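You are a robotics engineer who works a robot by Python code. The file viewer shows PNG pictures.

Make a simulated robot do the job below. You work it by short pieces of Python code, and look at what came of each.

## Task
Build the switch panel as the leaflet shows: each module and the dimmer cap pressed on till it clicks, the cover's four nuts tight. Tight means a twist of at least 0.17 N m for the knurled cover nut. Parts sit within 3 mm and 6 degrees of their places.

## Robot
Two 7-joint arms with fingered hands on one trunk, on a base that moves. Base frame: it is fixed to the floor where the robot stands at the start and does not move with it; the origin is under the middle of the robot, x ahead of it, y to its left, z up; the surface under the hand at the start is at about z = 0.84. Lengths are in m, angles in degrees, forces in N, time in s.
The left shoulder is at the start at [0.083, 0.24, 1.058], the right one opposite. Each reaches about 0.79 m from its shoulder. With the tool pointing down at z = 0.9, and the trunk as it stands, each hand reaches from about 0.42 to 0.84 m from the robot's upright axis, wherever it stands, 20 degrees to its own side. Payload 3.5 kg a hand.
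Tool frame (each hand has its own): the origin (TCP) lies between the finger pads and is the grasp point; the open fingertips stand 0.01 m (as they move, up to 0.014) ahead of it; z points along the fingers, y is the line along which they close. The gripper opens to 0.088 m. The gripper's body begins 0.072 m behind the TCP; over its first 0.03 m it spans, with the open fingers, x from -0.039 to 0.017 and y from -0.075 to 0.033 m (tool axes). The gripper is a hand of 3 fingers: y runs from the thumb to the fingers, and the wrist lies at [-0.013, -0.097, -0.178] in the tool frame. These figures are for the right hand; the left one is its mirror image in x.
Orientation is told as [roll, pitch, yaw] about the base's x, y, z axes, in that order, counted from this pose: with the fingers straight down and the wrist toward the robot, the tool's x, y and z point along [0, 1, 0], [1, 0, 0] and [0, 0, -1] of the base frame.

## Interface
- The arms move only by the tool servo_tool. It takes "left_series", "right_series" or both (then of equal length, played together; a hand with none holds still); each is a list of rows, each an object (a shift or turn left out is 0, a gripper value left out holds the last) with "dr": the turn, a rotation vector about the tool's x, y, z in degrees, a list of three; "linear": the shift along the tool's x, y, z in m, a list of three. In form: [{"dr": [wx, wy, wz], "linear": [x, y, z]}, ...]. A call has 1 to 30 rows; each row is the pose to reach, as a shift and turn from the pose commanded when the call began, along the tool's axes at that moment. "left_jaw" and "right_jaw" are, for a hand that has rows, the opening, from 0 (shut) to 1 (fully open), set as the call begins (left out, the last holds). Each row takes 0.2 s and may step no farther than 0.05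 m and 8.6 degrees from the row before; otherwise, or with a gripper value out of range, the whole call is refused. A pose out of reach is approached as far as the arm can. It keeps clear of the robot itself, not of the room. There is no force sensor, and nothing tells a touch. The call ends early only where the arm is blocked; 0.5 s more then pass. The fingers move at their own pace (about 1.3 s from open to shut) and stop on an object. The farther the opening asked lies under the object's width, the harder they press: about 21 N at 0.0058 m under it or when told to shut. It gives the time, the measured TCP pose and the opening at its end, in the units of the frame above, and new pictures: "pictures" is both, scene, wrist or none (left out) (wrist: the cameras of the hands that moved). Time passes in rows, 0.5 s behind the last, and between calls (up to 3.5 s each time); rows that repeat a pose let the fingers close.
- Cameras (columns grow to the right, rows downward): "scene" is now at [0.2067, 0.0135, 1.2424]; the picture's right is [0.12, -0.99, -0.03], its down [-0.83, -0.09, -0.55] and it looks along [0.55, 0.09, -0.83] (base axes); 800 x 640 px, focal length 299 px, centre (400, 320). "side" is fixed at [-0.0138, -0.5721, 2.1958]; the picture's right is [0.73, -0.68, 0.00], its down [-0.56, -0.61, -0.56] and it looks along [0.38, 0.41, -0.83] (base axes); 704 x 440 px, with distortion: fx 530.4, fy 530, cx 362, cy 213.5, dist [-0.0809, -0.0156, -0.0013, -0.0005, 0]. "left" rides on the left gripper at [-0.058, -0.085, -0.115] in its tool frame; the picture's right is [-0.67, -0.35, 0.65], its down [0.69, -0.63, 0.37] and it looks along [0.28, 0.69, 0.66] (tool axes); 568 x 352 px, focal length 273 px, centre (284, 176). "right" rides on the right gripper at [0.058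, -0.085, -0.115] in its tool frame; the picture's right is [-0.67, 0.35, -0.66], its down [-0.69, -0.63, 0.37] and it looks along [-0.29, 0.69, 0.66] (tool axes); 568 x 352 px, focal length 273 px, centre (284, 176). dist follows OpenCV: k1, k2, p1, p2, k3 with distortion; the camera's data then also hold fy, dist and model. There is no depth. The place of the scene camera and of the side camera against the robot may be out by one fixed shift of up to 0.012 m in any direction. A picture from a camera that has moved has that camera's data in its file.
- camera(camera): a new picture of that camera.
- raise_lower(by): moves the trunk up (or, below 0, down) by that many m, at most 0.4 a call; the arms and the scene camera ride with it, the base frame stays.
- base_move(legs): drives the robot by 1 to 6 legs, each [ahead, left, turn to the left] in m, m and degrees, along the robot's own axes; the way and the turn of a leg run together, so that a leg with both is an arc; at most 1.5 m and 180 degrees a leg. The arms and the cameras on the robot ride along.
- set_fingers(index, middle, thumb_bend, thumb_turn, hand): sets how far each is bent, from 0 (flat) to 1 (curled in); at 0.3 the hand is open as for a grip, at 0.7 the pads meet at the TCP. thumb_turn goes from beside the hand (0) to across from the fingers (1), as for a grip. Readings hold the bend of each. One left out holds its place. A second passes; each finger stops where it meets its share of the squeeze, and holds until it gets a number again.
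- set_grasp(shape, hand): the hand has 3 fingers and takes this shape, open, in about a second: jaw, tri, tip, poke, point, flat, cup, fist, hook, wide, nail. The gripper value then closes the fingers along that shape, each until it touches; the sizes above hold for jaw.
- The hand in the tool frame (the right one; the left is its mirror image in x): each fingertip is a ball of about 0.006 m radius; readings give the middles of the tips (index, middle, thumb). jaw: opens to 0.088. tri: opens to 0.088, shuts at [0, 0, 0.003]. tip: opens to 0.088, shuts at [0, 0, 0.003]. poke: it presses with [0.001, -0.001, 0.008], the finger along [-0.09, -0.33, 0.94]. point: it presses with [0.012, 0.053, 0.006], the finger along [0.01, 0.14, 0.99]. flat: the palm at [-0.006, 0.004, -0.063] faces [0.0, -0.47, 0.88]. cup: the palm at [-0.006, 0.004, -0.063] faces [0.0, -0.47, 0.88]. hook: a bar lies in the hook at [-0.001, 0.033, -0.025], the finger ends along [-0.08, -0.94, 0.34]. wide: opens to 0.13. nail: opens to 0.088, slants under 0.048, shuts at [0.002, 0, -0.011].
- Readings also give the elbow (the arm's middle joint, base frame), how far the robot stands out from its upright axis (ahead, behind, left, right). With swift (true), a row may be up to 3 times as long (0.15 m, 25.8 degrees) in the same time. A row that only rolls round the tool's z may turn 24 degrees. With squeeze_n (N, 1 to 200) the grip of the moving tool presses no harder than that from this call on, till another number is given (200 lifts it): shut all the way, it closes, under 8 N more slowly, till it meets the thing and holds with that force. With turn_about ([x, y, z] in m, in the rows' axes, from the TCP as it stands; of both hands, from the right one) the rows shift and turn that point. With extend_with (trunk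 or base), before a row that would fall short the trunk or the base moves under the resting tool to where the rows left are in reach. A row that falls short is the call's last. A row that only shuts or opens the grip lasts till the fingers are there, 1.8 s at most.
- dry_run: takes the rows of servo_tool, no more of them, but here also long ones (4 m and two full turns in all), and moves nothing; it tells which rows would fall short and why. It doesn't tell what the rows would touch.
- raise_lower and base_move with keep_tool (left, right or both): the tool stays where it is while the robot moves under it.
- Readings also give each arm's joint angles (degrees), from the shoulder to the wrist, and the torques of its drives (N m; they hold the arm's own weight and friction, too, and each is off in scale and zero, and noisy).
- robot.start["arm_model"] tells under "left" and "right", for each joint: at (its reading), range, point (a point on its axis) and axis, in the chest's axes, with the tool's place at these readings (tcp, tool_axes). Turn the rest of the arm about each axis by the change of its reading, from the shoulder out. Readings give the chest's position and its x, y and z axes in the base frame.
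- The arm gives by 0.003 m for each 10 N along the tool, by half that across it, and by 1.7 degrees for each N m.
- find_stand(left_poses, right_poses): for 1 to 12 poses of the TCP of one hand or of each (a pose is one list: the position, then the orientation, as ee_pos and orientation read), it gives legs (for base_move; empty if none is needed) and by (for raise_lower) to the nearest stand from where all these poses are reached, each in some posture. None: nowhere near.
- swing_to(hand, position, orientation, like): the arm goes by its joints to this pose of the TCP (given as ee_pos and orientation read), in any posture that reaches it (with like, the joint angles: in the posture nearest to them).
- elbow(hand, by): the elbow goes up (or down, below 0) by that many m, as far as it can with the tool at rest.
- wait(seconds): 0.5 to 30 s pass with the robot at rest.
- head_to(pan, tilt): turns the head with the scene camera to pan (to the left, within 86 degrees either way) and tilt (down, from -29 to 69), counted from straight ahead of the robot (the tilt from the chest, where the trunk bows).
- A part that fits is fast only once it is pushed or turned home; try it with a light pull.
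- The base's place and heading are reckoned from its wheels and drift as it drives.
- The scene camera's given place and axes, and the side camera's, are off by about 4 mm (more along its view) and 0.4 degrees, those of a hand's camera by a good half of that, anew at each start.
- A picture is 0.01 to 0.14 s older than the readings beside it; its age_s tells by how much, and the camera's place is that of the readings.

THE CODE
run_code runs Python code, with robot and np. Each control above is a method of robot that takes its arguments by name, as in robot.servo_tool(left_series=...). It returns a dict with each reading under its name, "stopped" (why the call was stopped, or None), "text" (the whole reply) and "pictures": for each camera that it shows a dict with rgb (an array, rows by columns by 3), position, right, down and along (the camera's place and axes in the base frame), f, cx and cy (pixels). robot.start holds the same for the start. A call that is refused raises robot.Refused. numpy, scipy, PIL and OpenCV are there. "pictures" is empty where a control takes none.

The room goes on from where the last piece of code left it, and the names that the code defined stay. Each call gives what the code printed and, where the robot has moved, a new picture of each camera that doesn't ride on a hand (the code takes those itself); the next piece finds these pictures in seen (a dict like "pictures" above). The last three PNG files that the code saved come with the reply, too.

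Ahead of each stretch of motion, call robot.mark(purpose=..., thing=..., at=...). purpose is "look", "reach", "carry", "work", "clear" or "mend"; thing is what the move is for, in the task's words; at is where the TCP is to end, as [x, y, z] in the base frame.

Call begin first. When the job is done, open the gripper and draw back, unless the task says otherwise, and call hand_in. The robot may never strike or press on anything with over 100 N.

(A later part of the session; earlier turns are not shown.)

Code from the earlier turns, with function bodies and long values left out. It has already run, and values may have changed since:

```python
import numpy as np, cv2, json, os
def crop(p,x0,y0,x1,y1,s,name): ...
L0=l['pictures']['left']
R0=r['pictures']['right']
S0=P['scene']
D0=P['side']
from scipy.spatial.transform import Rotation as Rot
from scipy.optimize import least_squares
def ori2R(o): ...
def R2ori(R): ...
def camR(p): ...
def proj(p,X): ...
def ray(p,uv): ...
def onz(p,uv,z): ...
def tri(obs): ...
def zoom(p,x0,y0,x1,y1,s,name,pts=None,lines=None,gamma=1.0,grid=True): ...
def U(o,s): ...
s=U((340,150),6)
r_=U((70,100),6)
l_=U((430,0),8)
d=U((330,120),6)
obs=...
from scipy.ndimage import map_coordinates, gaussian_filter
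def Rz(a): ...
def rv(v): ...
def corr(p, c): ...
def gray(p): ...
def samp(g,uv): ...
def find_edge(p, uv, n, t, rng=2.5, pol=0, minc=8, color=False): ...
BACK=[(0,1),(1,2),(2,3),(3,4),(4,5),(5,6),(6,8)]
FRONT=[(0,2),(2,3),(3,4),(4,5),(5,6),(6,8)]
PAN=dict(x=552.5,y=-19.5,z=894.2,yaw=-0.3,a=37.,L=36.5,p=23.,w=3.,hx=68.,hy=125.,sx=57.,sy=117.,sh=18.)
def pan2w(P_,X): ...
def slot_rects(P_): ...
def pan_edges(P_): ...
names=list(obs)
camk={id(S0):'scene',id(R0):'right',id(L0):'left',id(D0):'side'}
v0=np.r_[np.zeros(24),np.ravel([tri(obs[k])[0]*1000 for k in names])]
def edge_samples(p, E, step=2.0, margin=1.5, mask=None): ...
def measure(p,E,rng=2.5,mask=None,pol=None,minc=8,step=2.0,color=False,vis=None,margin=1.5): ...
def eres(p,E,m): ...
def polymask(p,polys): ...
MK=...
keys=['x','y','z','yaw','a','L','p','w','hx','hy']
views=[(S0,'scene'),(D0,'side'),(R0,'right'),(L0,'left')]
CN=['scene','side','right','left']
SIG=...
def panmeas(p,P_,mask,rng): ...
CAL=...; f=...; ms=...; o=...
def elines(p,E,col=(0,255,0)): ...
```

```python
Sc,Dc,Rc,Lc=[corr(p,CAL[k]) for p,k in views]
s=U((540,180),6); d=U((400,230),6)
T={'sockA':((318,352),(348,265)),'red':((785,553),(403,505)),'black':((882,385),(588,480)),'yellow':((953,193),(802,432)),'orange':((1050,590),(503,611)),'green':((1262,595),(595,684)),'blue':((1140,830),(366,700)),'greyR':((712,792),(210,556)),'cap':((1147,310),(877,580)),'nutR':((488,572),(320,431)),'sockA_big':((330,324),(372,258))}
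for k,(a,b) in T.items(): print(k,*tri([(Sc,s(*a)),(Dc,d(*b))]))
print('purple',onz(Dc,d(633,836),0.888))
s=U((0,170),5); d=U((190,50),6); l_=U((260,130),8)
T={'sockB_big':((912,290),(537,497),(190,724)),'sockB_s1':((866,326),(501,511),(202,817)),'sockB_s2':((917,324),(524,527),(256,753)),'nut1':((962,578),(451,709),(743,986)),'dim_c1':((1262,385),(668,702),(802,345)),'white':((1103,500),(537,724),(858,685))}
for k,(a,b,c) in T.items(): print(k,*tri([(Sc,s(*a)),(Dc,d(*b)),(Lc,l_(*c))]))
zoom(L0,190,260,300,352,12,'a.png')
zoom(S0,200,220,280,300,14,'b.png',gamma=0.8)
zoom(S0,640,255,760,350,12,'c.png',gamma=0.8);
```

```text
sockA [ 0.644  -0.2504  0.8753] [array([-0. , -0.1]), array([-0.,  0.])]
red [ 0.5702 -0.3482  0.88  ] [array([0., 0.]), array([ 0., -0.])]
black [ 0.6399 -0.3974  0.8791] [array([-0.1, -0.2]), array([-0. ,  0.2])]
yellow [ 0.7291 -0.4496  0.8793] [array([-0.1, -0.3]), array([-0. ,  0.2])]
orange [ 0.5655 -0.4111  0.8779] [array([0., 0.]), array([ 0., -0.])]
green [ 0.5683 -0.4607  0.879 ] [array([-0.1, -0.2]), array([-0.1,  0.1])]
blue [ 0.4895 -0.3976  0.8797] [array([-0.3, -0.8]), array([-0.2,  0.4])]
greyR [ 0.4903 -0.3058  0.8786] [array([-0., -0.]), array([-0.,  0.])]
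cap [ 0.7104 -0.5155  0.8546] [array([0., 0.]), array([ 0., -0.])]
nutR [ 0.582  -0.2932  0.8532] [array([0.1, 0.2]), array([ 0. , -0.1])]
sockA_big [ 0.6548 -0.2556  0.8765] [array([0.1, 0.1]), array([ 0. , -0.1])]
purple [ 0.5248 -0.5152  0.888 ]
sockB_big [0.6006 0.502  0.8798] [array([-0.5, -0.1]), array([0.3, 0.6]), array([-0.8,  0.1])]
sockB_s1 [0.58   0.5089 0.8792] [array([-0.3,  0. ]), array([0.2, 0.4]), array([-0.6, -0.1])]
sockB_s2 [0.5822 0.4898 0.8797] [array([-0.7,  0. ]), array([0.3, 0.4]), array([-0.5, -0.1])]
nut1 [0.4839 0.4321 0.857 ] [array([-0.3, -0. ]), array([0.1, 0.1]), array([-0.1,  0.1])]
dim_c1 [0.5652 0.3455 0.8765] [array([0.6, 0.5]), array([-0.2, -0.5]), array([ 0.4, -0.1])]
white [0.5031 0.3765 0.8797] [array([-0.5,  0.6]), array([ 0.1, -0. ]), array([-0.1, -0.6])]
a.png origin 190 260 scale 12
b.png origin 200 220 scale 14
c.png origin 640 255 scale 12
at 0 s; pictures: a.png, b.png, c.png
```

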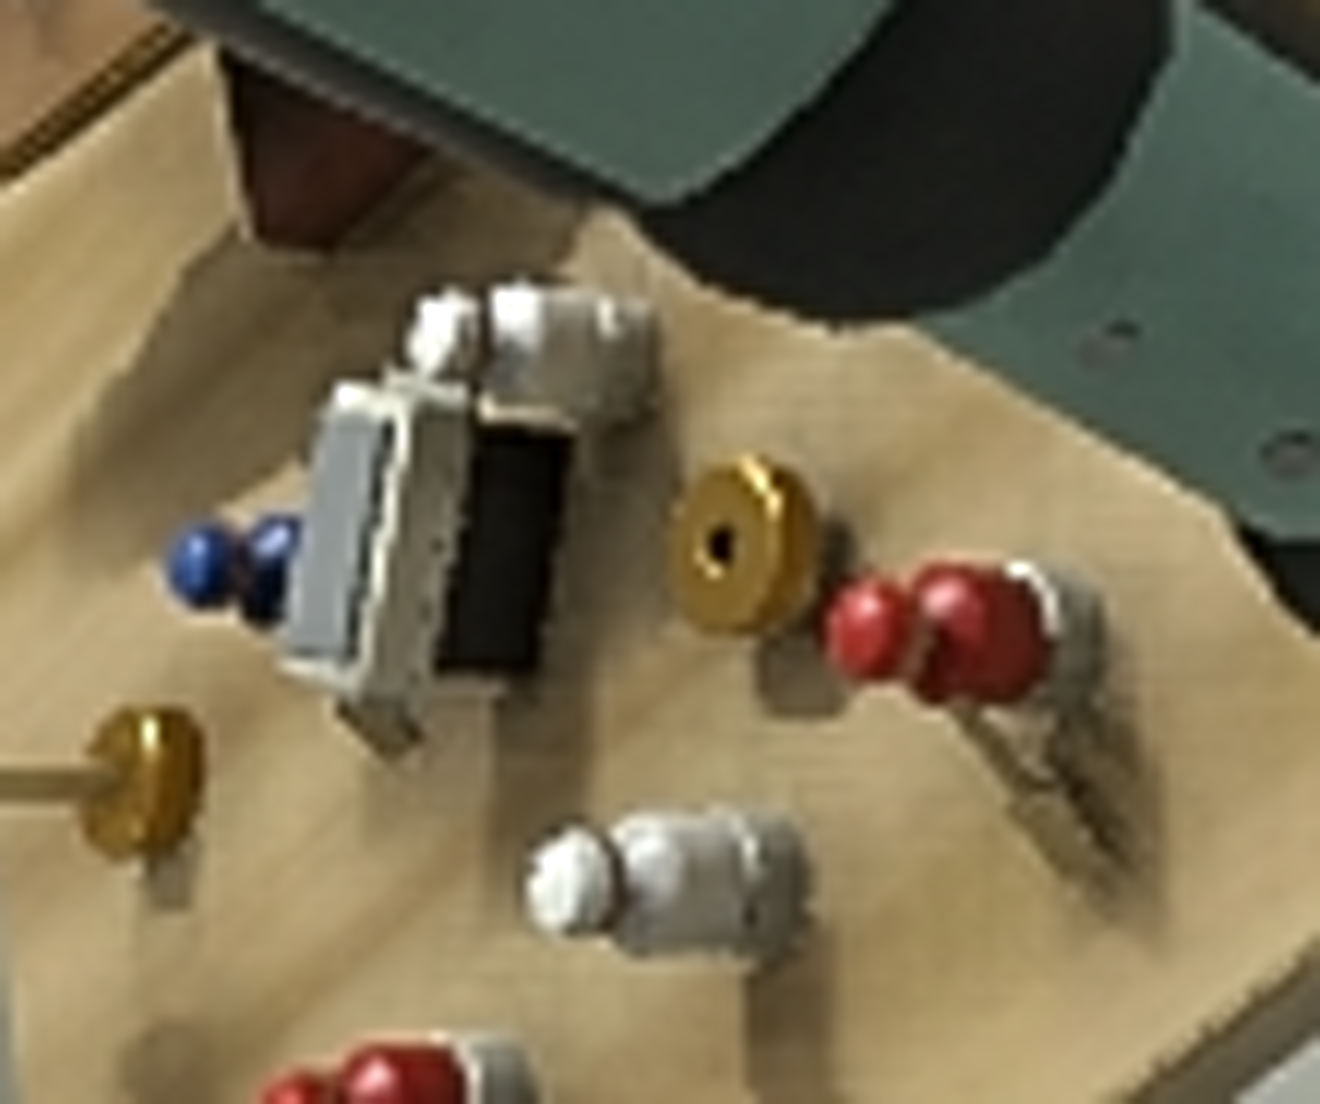

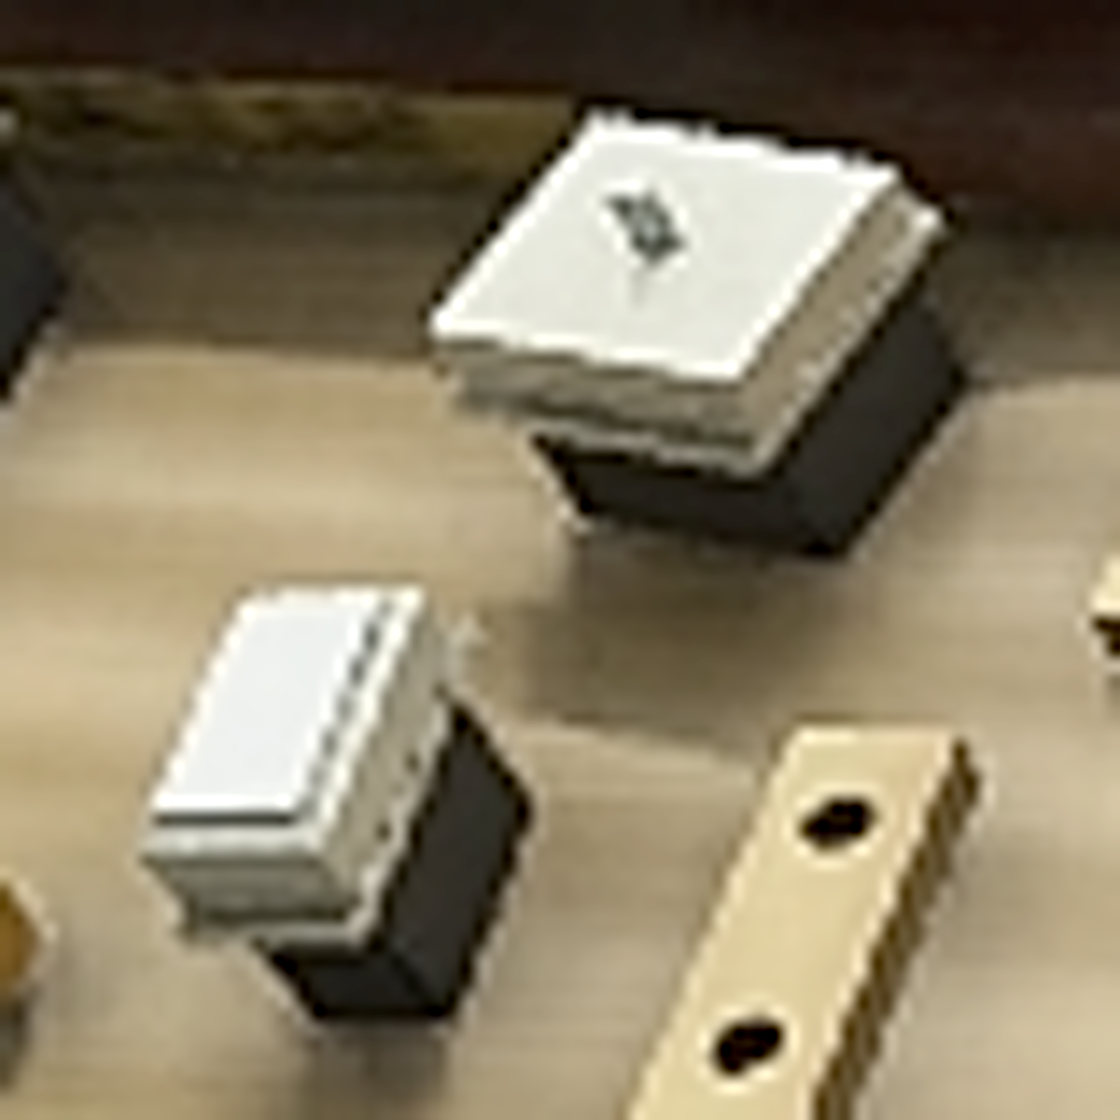

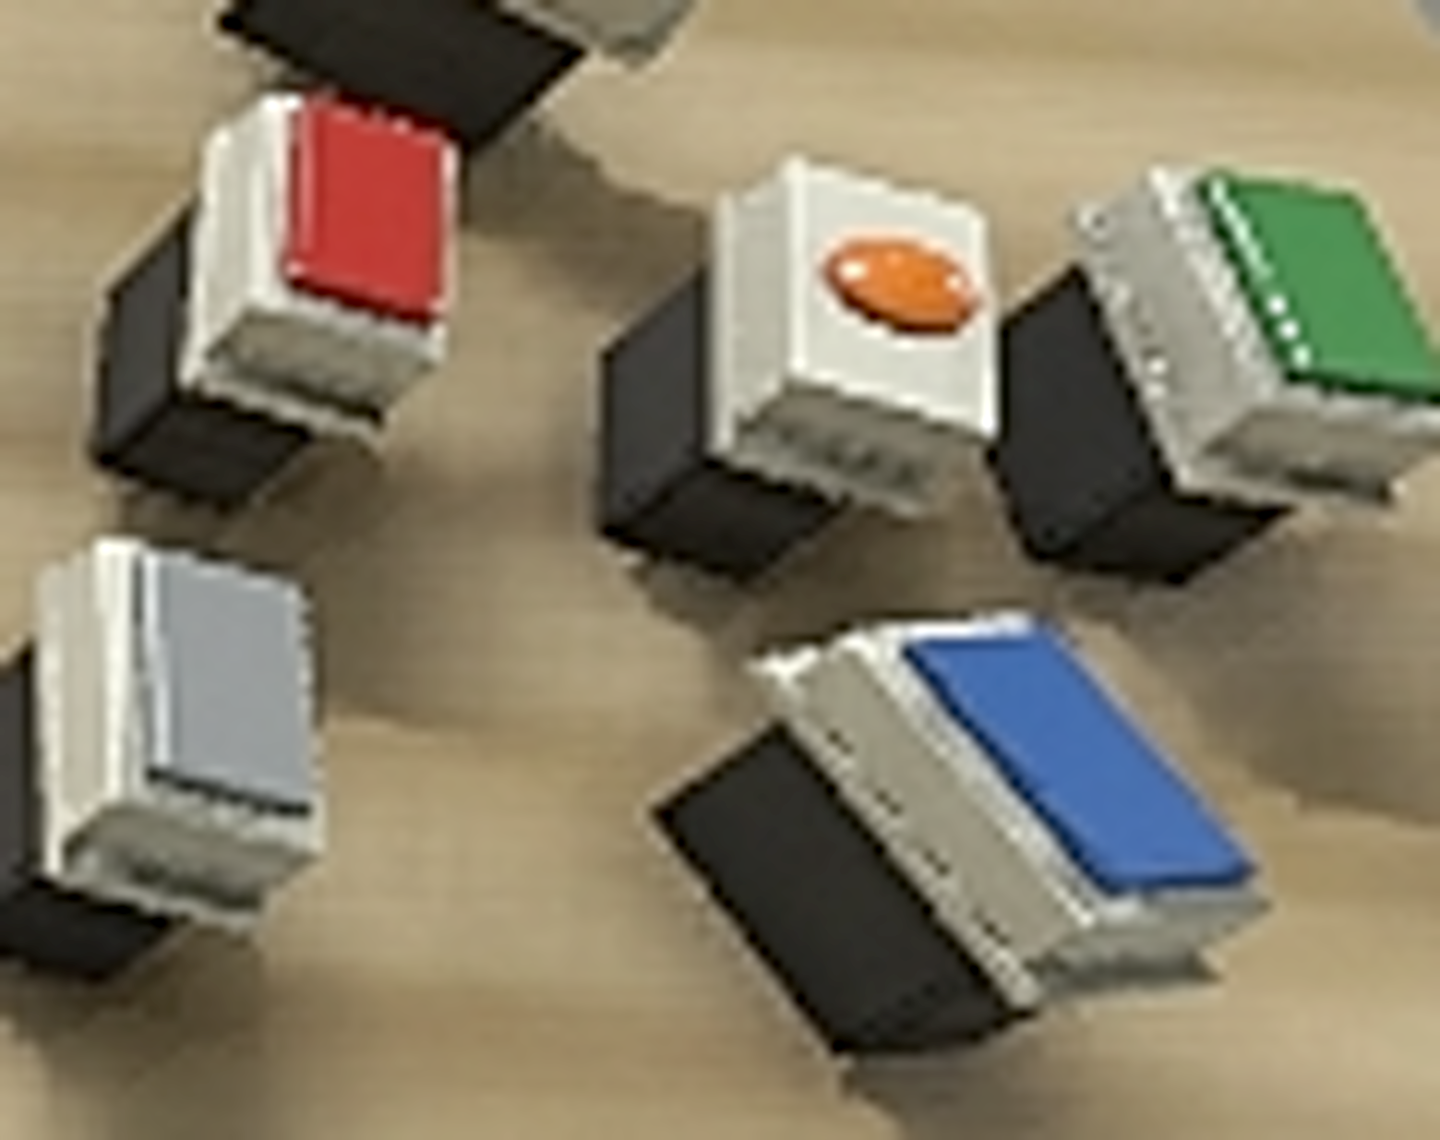

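```python
MOD=dict(bl=36.,bw=17.5,bh=24.,fl=51.,fh=2.,tl=45.,w=22.4,H=35.5,rl=38.,rw=17.,rh=2.,rt=3.)
def mod_boxes(M,dbl):
    e=23. if dbl else 0
    return [(M['bl']/2,(M['bw']+e)/2,0,M['bh']),(M['fl']/2,(M['w']+e)/2,M['bh'],M['bh']+M['fh']),(M['tl']/2,(M['w']+e)/2,M['bh']+M['fh'],M['H'])]
def rect(hx,hy,z): 
    c=[(-hx,-hy,z),(hx,-hy,z),(hx,hy,z),(-hx,hy,z)]; return [(c[k],c[(k+1)%4]) for k in range(4)]
def verts(hx,hy,z0,z1): return [((a*hx,b*hy,z0),(a*hx,b*hy,z1)) for a,b in((-1,-1),(1,-1),(1,1),(-1,1))]
def mod_local(M,dbl):
    B=mod_boxes(M,dbl); E=[]
    E+=rect(B[0][0],B[0][1],0)+verts(*B[0])            # 0-3 bottom, 4-7 body verticals
    E+=rect(B[1][0],B[1][1],B[1][2])                    # 8-11 flange bottom
    E+=rect(B[2][0],B[2][1],B[2][3])+verts(*B[2])       # 12-15 top, 16-19 verticals
    E+=rect(B[1][0],B[1][1],B[1][3])[1::2]              # 20,21 flange top ends
    return np.array(E,float)
def pose2T(q):
    # x,y,z mm, yaw, [roll,pitch]
    R=Rz(q[3]) if len(q)==4 else Rz(q[3])@rv([q[4],q[5],0])
    return R,np.array(q[:3],float)
def mod_edges(M,dbl,R,t): return (mod_local(M,dbl)@R.T+t)/1000
def box_hit(o,X,B,eps=0.3):
    # o: camera local, X local pts; True where the ray is blocked
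    d=o-X; L=np.linalg.norm(d,axis=1)[:,None]; d=d/L; hit=np.zeros(len(X),bool)
    for hx,hy,z0,z1 in B:
        lo=np.array([-hx,-hy,z0])+0.02; hi=np.array([hx,hy,z1])-0.02
        t0=(lo-X)/d; t1=(hi-X)/d; tn=np.minimum(t0,t1).max(1); tf=np.maximum(t0,t1).min(1)
        hit|=(tf>np.maximum(tn,eps))
    return hit
def mod_vis(M,dbl,R,t,grow=0.):
    def v(X,p):
        Xl=(X*1000-t)@R; o=(p['position']*1000-t)@R
        return ~box_hit(o,Xl,mod_boxes(M,dbl))
    return v
def vis_lines(p,E,vis,col=(0,255,0)):
    out=[]
    for a,b in E:
        T=np.linspace(0,1,25)[:,None]; X=a*(1-T)+b*T; ok=vis(X,p); uv=proj(p,X)
        for i in range(24):
            if ok[i] and ok[i+1]: out.append((uv[i:i+2],col))
    return out
ZT=841.5
d=U((400,230),6)
def yaw_from(p,a,b,z=0.877):
    A=onz(p,a,z);B=onz(p,b,z); return np.degrees(np.arctan2(*(B-A)[1::-1]))
PART={}
ax={'red':((362,522),(443,487)),'black':((595,520),(583,443)),'yellow':((765,455),(838,412)),'orange':((457,635),(545,595)),'green':((557,712),(633,660)),'blue':((340,742),(390,665)),'greyR':((170,580),(250,537)),'purple':((590,868),(672,812))}
for k,(a,b) in ax.items():
    c=(onz(Dc,d(*a),0.878)+onz(Dc,d(*b),0.878))/2
    PART[k]=[c[0]*1000,c[1]*1000,ZT,yaw_from(Dc,d(*a),d(*b))]
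PART['sockA']=[644,-250.4,ZT,yaw_from(Dc,d(330,268),d(372,258))]
s=U((200,220),14)
c=[onz(Sc,s(*q),0.877) for q in((428,330),(737,378),(898,172),(590,115))]; print(np.array(c))
PART['dimmer']=[*(np.mean(c,0)[:2]*1000),ZT,yaw_from(Sc,s(737,378),s(898,172))]
c=[onz(Sc,s(*q),0.877) for q in((140,850),(318,850),(425,588),(250,592))]; print(np.array(c))
PART['white']=[*(np.mean(c,0)[:2]*1000),ZT,yaw_from(Sc,s(318,850),s(425,588))]
s=U((0,170),5)
c=[onz(Sc,s(*q),0.877) for q in((822,348),(937,348),(980,272),(868,274))]; print(np.array(c))
PART['sockB']=[*(np.mean(c,0)[:2]*1000),ZT,yaw_from(Sc,s(937,348),s(980,272))]
l_=U((190,260),12)
c=[onz(Lc,l_(*q),0.877) for q in((278,668),(355,690),(412,395),(338,383))]; print(np.array(c))
PART['greyL']=[*(np.mean(c,0)[:2]*1000),ZT,yaw_from(Lc,l_(355,690),l_(412,395))]
DBL={k:k in('sockA','sockB','dimmer') for k in PART}
for k in PART: print(k,np.round(PART[k],1))
def draw_parts(p,keys=None):
    L=[]
    for k in keys or PART:
        R,t=pose2T(PART[k]); L+=vis_lines(p,mod_edges(MOD,DBL[k],R,t),mod_vis(MOD,DBL[k],R,t))
    return L
zoom(S0,560,195,800,350,6,'a.png',lines=draw_parts(Sc));
zoom(L0,200,140,420,340,7,'b.png',lines=draw_parts(Lc,['dimmer','white','sockB','greyL']));
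```

```text
[[0.5707 0.3907 0.877 ]
 [0.5659 0.3461 0.877 ]
 [0.6058 0.3402 0.877 ]
 [0.6132 0.3871 0.877 ]]
[[0.4821 0.3858 0.877 ]
 [0.4842 0.3643 0.877 ]
 [0.5263 0.3704 0.877 ]
 [0.5236 0.3922 0.877 ]]
[[0.5694 0.5214 0.877 ]
 [0.5734 0.4773 0.877 ]
 [0.6158 0.483  0.877 ]
 [0.6108 0.5271 0.877 ]]
[[0.5528 0.7275 0.877 ]
 [0.5404 0.7111 0.877 ]
 [0.574  0.6857 0.877 ]
 [0.5858 0.7017 0.877 ]]
red [ 571.1 -347.6  841.5  -19.3]
black [ 640.7 -397.7  841.5   47.9]
yellow [ 729.7 -449.6  841.5  -13.5]
orange [ 563.5 -411.8  841.5  -18.9]
green [ 568.5 -461.1  841.5  -10.3]
blue [ 490.  -397.7  841.5   11.3]
greyR [ 489.7 -306.5  841.5  -14.2]
purple [ 527.1 -515.3  841.5  -11.1]
sockA [ 644.  -250.4  841.5  -28.4]
dimmer [588.9 366.  841.5  -8.5]
white [504.1 378.2 841.5   8.3]
sockB [592.3 502.2 841.5   7.6]
greyL [563.2 706.5 841.5 -37.1]
a.png origin 560 195 scale 6
b.png origin 200 140 scale 7
at 0 s; pictures: a.png, b.png
```

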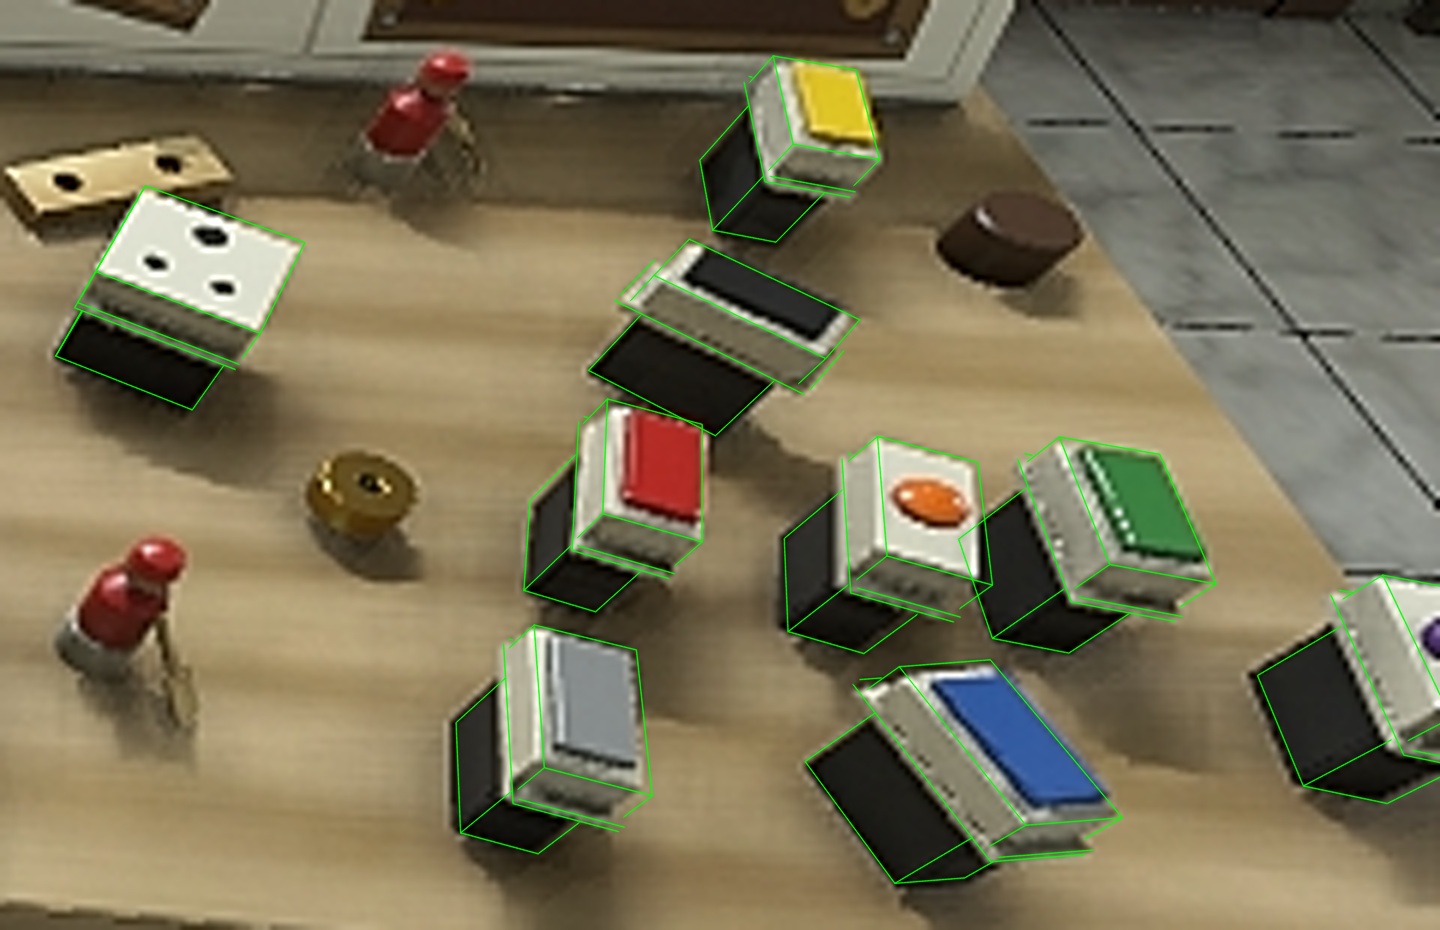

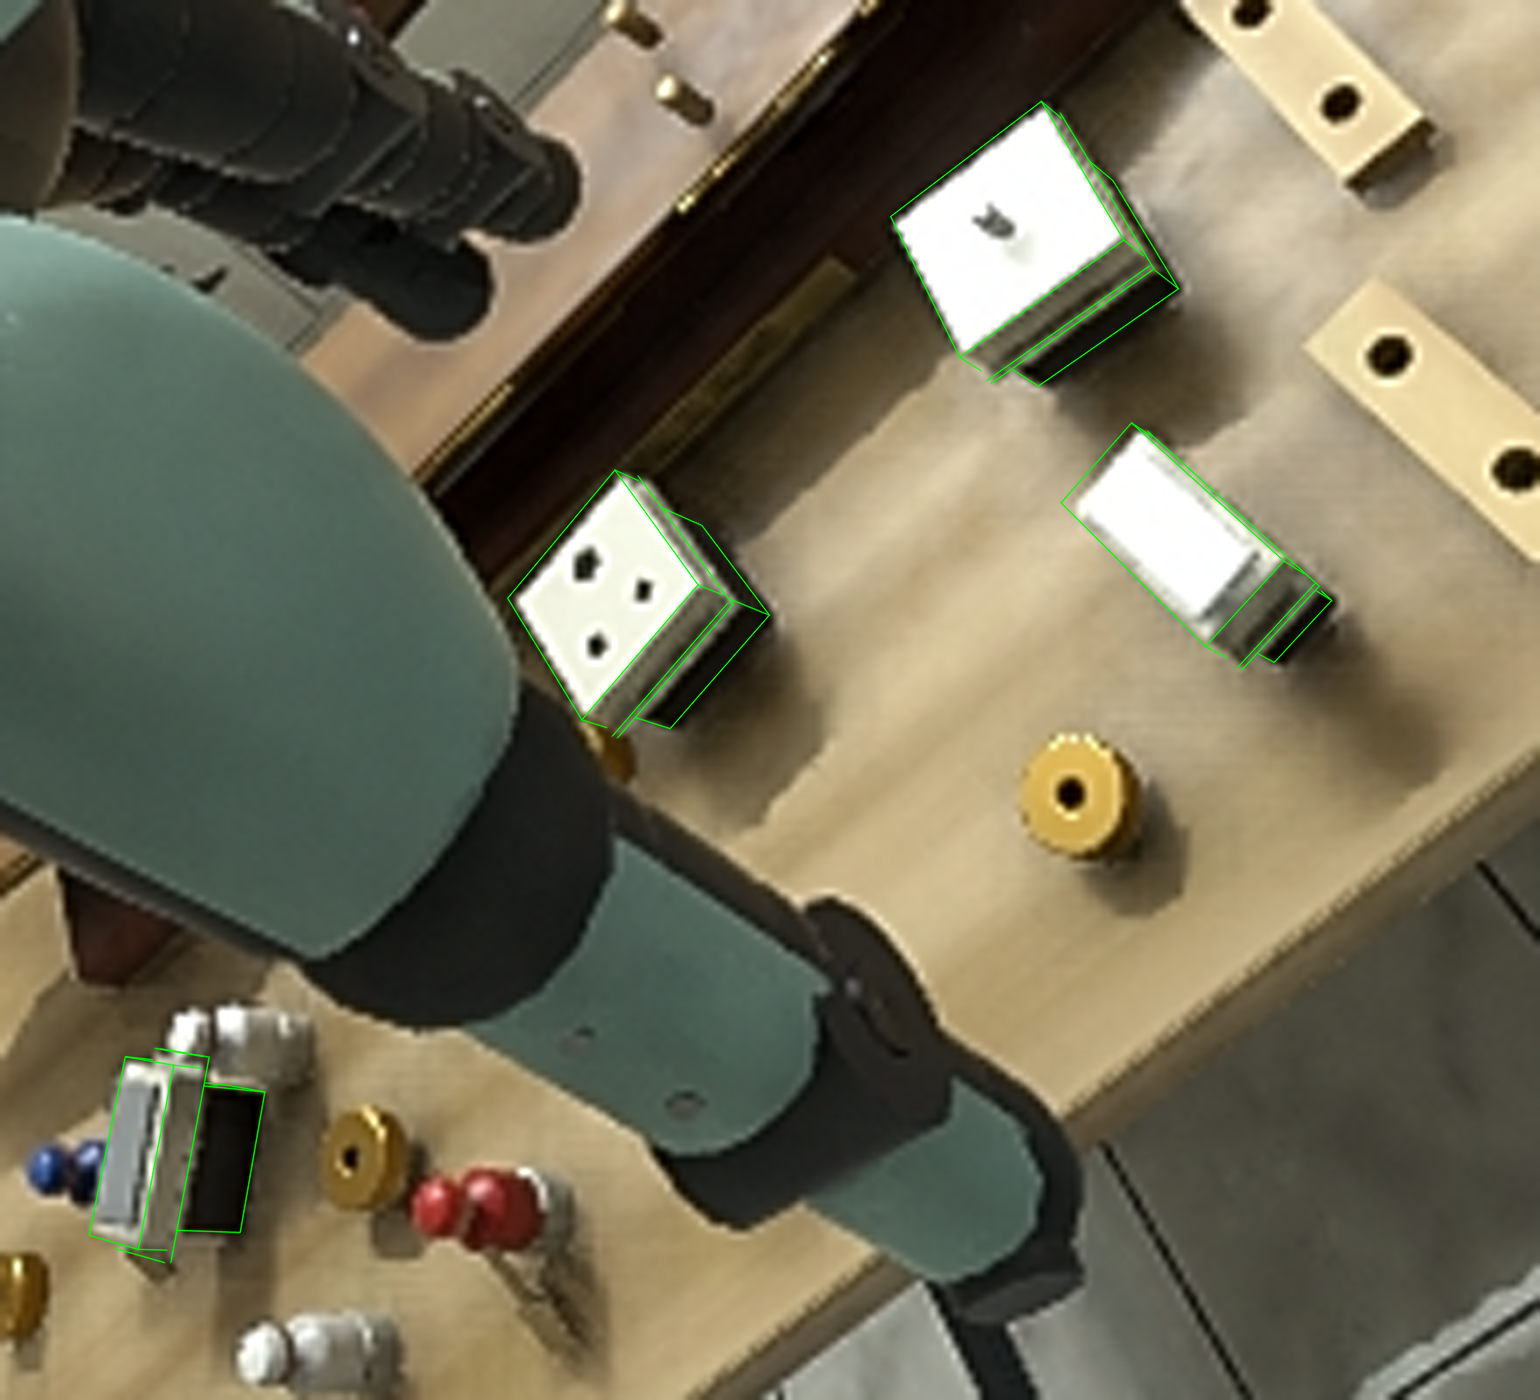

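```python
import time
# ---- small factor graph
VAR={}; PRI={}; FAC=[]
def addvar(k,v,sig,mean=None):
    VAR[k]=np.array(v,float); PRI[k]=(np.array(v if mean is None else mean,float),np.array(sig,float)*np.ones(len(v)))
def solve(facs,free,iters=4,verbose=False):
    free=[k for k in free]; idx={}; n=0
    for k in free: idx[k]=n; n+=len(VAR[k])
    for it in range(iters):
        H=np.zeros((n,n)); g=np.zeros(n)
        for k in free:
            m,sg=PRI[k]; i=np.arange(len(m))+idx[k]; H[i,i]+=1/sg**2; g[i]+=(VAR[k]-m)/sg**2
        for F in facs:
            ks=[k for k in F['vars'] if k in idx]
            if not ks: continue
            r0=F['f'](); 
            if len(r0)==0: continue
            c=F.get('c',0.4); w=1/(1+(r0/c)**2)/F['sig']**2; J=[];cols=[]
            for k in ks:
                for j in range(len(VAR[k])):
                    VAR[k][j]+=1e-3; J.append((F['f']()-r0)/1e-3); VAR[k][j]-=1e-3; cols.append(idx[k]+j)
            J=np.array(J).T; H[np.ix_(cols,cols)]+=J.T@(J*w[:,None]); g[cols]+=J.T@(w*r0)
        dx=-np.linalg.solve(H,g)
        for k in free: VAR[k]+=dx[idx[k]:idx[k]+len(VAR[k])]
        if np.abs(dx).max()<0.01: break
    C=np.sqrt(np.diag(np.linalg.inv(H))); return {k:C[idx[k]:idx[k]+len(VAR[k])] for k in free}
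for k in CN: addvar('cal_'+k,CAL[k],SIG[k],np.zeros(6))
PK=['x','y','z','yaw']; PD=['a','L','p','w']
addvar('pan',[PAN[k] for k in PK],[50,50,50,10]); addvar('pand',[PAN[k] for k in PD],[1,1,0.5,1])
MKEY=['bl','bw','bh','fl','fh','tl','w','H']
addvar('mod',[MOD[k] for k in MKEY],1.5); addvar('zt',[ZT],10)
for k,v in PART.items(): addvar(k,[v[0],v[1],v[3]],[20,20,15])
def getPAN(): return dict(PAN,**dict(zip(PK,VAR['pan'])),**dict(zip(PD,VAR['pand'])))
def getMOD(): return dict(MOD,**dict(zip(MKEY,VAR['mod'])))
def partT(k): v=VAR[k]; return Rz(v[2]),np.array([v[0],v[1],VAR['zt'][0]])
PICS=[]
def addpic(p,cam,rd=None,sig=(0.3,0.06)):
    gray(p); n=len(PICS); p['_id']=n; p['_cam']=cam; p['_rd']=rd; PICS.append(p)
    addvar('n%d'%n,np.zeros(6),[sig[0]]*3+[sig[1]]*3); return p
def cam(p): return corr(p,VAR['cal_'+p['_cam']]+VAR['n%d'%p['_id']])
def cvars(p): return ['cal_'+p['_cam'],'n%d'%p['_id']]
FACS={}
def fac_pan(p,rng=1.5,mask=None,slots=None,vis=None):
    P_=getPAN(); E=pan_edges(P_)[:52]
    m=measure(cam(p),E,rng,mask,pol=[-1]*52,minc=12,vis=vis)
    if slots is not None:
        ok=np.isin(m['I']//4,slots); m={k:v[ok] for k,v in m.items()}
    F=dict(vars=cvars(p)+['pan','pand'],f=lambda: eres(cam(p),pan_edges(getPAN()),m),sig=0.6,m=m,p=p); FACS[(p['_id'],'pan')]=F; return F
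def fac_part(p,k,rng=1.5,mask=None,use=None):
    M=getMOD(); R,t=partT(k); E=mod_edges(M,DBL[k],R,t)
    m=measure(cam(p),E,rng,mask,minc=8,color=True,vis=mod_vis(M,DBL[k],R,t),step=1.5,margin=1.2)
    use=use if use is not None else list(range(16))
    ok=np.isin(m['I'],use); m={a:v[ok] for a,v in m.items()}
    F=dict(vars=cvars(p)+[k,'mod','zt'],f=lambda: eres(cam(p),mod_edges(getMOD(),DBL[k],*partT(k)),m),sig=0.7,m=m,p=p); FACS[(p['_id'],k)]=F; return F
for p,k in views: addpic(p,k,robot.start,sig=(0.01,0.002) if k=='side' else (0.3,0.06))
RP=['red','black','yellow','orange','green','blue','greyR','purple','sockA']; LP=['dimmer','white','sockB','greyL']
for rng in (1.5,1.0,1.0):
    for p,_ in views: fac_pan(p,1.2,MK[id(p)])
    for k in RP+LP:
        fac_part(S0,k,rng)
        if k!='greyL': fac_part(D0,k,rng,use=[12,13,14,15,0,1,2,3])
    for k in LP: fac_part(L0,k,rng)
    sd=solve(list(FACS.values()),list(VAR))
for k in VAR: print(k,VAR[k].round(2),sd[k].round(2))
```

```text
cal_scene [-7.32  6.4  -3.26 -0.08 -0.31 -0.18] [1.46 1.52 1.5  0.1  0.1  0.12]
cal_side [-2.29 -1.05  1.   -0.01  0.   -0.02] [4.54 5.01 5.23 0.18 0.16 0.14]
cal_right [0.48 0.09 1.71 0.01 0.12 0.09] [1.2  1.24 1.42 0.16 0.13 0.13]
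cal_left [-0.36  0.46 -1.02 -0.05 -0.11  0.1 ] [1.25 1.24 1.45 0.14 0.13 0.11]
pan [556.47 -21.56 889.92   0.12] [1.69 1.46 1.95 0.14]
pand [37.34 38.23 23.21  4.28] [0.18 0.21 0.1  0.1 ]
mod [37.01 17.43 23.79 50.24  2.   42.62 22.71 36.22] [0.25 0.2  0.19 0.4  1.5  0.24 0.17 0.2 ]
zt [838.77] [2.09]
red [ 571.73 -350.6   -21.02] [2.06 2.43 0.64]
black [ 642.   -399.98   49.78] [2.29 2.64 1.05]
yellow [ 730.47 -452.87  -13.28] [2.62 2.89 0.82]
orange [ 565.7  -413.09  -21.33] [2.13 2.65 0.61]
green [ 569.88 -463.57   -7.93] [2.21 2.84 0.75]
blue [ 489.94 -400.18   12.41] [1.98 2.59 0.82]
greyR [ 491.37 -307.31  -14.67] [1.85 2.25 0.6 ]
purple [ 529.21 -516.99  -10.69] [2.22 3.03 0.68]
sockA [ 645.39 -251.35  -28.58] [2.12 2.12 0.68]
dimmer [589.95 367.23  -7.65] [1.83 1.49 0.52]
white [504.33 379.4    9.27] [1.64 1.47 0.59]
sockB [592.97 503.38   7.17] [1.95 1.86 0.54]
greyL [565.01 711.11 -35.55] [2.15 2.66 1.14]
n0 [-0.01  0.01 -0.   -0.   -0.01 -0.  ] [0.3  0.3  0.3  0.06 0.06 0.06]
n1 [-0. -0.  0. -0.  0. -0.] [0.01 0.01 0.01 0.   0.   0.  ]
n2 [0.02 0.   0.04 0.   0.01 0.01] [0.3  0.3  0.3  0.06 0.06 0.06]
n3 [-0.01  0.02 -0.02 -0.   -0.01  0.01] [0.3  0.3  0.3  0.06 0.06 0.06]
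at 0 s; pictures: none, as the robot has not moved
```

```python
def gp(k,z=0.875): v=VAR[k]; return [v[0]/1000,v[1]/1000,z,0,0,v[2]]
pR=[[0.592,0.06,0.90,0,0,0],[0.518,0.05,0.90,0,0,0],[0.592,-0.09,0.90,0,0,0],[0.518,-0.09,0.90,0,0,0]]
for k in RP: print(k,robot.find_stand(right_poses=[gp(k)])['text'])
print('cap',robot.find_stand(right_poses=[[0.71,-0.515,0.85,0,0,-20]])['text'])
for k in LP: print(k,robot.find_stand(left_poses=[gp(k)])['text'])
print('panR',robot.find_stand(right_poses=pR)['text'])
print('panL',robot.find_stand(left_poses=pR)['text'])
print('all',robot.find_stand(right_poses=pR+[gp(k) for k in ('yellow','purple','greyR','black')]+[[0.71,-0.515,0.85,0,0,-20]],left_poses=pR+[gp(k) for k in LP])['text'])
```

```text
red legs: []
by: 0.0
black legs: [[0.075, -0.075, 0.0]]
by: 0.0
yellow legs: [[0.075, 0.0, 0.0]]
by: -0.1
orange legs: []
by: 0.0
green legs: []
by: 0.0
blue legs: []
by: 0.0
greyR legs: []
by: 0.0
purple legs: []
by: 0.0
sockA legs: []
by: 0.0
cap legs: [[0.075, 0.0, 0.0]]
by: -0.1
dimmer legs: []
by: 0.0
white legs: []
by: 0.0
sockB legs: []
by: -0.1
greyL legs: [[0.15, 0.15, 0.0]]
by: 0.0
panR legs: []
by: 0.0
panL legs: [[0.075, 0.0, 0.0]]
by: 0.0
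all legs: None
by: None
at 0 s; pictures: scene, side
```

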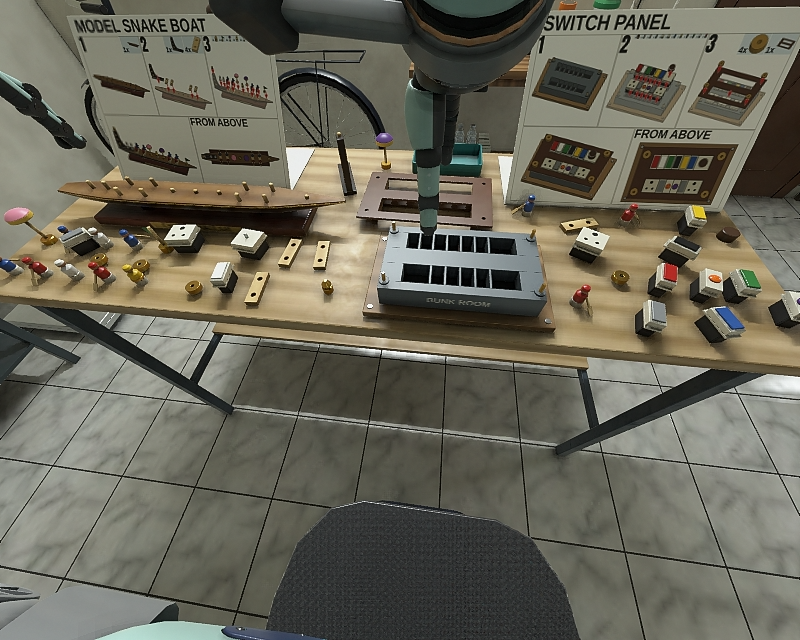

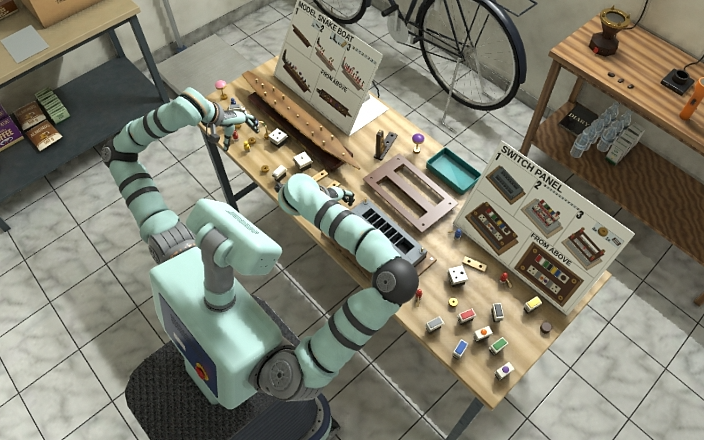

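```python
Sc,Dc,Rc,Lc=[cam(p) for p,k in views]
s=U((340,150),6); d=U((330,120),6)
for k,a,b in [('cFL',(97,398),(197,355)),('cBL',(195,131),(418,200)),('cBR',(910,170),(770,497)),('cFR',(916,457),(552,673)),('hFL',(160,358),(247,346)),('hBL',(227,163),(409,233)),('hBR',(862,202),(719,500)),('hFR',(862,409),(559,627)),
  ('wfFL',(227,366),(274,379)),('wfBL',(251,287),(335,333)),('wfBR',(793,324),(586,550)),('wfFR',(790,407),(528,597)),('wbFL',(270,237),(380,304)),('wbBL',(289,168),(440,260)),('wbBR',(799,201),(690,472)),('wbFR',(795,269),(630,520))]:
    print(k,*tri([(Sc,s(*a)),(Dc,d(*b))]))
print('feet',onz(Sc,(232,410),0),onz(Sc,(560,452),0))
print('edge',onz(Sc,(300,323),0.84),onz(Sc,(600,350),0.84))
for z in (0.2,0.3,0.4): print('basefront',onz(Sc,(420,503),z))
zoom(S0,345,160,510,240,9,'a.png',gamma=0.6);
zoom(L0,340,0,480,80,10,'b.png',gamma=0.6);
zoom(R0,165,40,320,200,8,'c.png',gamma=0.6);
print(robot.find_stand(right_poses=pR+[gp(k) for k in ('yellow','purple','greyR','black')]+[[0.71,-0.515,0.85,0,0,-20]])['text'])
print(robot.find_stand(left_poses=pR+[gp(k) for k in LP])['text'])
```

```text
cFL [0.6831 0.182  0.8624] [array([0.4, 0.3]), array([-0.1, -0.2])]
cBL [0.8451 0.1787 0.8611] [array([0.2, 0.1]), array([-0.1, -0.1])]
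cBR [ 0.8346 -0.0869  0.8646] [array([-0.2, -0.3]), array([0. , 0.2])]
cFR [ 0.6767 -0.0832  0.8633] [array([-0.1, -0.1]), array([0. , 0.1])]
hFL [0.7052 0.166  0.8638] [array([-0.3, -0.2]), array([0.1, 0.2])]
hBL [0.8235 0.1634 0.8625] [array([-0.3, -0.2]), array([0.1, 0.2])]
hBR [ 0.8148 -0.0697  0.8634] [array([-0.2, -0.2]), array([0. , 0.2])]
hFR [ 0.6987 -0.067   0.8635] [array([-0.1, -0.1]), array([0. , 0.1])]
wfFL [0.7007 0.1412 0.8648] [array([0.2, 0.2]), array([-0.1, -0.1])]
wfBL [0.7452 0.1409 0.8646] [array([-0.1, -0. ]), array([0., 0.])]
wfBR [ 0.7419 -0.0449  0.8636] [array([-0.2, -0.3]), array([0. , 0.2])]
wfFR [ 0.7007 -0.044   0.8618] [array([-0.3, -0.3]), array([0. , 0.3])]
wbFL [0.7774 0.1394 0.863 ] [array([-0.1, -0.1]), array([0. , 0.1])]
wbBL [0.8232 0.1396 0.8616] [array([-0.1, -0.1]), array([0. , 0.1])]
wbBR [ 0.8178 -0.0474  0.8613] [array([-0.3, -0.4]), array([0.1, 0.3])]
wbFR [ 0.7729 -0.0463  0.8628] [array([0., 0.]), array([-0., -0.])]
feet [0.4812 0.8148 0.    ] [ 0.4788 -0.5171  0.    ]
edge [0.4384 0.2278 0.84  ] [ 0.4402 -0.2343  0.84  ]
basefront [ 0.2391 -0.0011  0.2   ]
basefront [0.2352 0.001  0.3   ]
basefront [0.2313 0.003  0.4   ]
a.png origin 345 160 scale 9
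b.png origin 340 0 scale 10
c.png origin 165 40 scale 8
legs: [[0.075, -0.075, 0.0]]
by: 0.0
legs: [[0.225, 0.15, 0.0], [0.0, 0.0, -30.0]]
by: 0.2
at 0 s; pictures: scene, side, a.png, b.png, c.png
```

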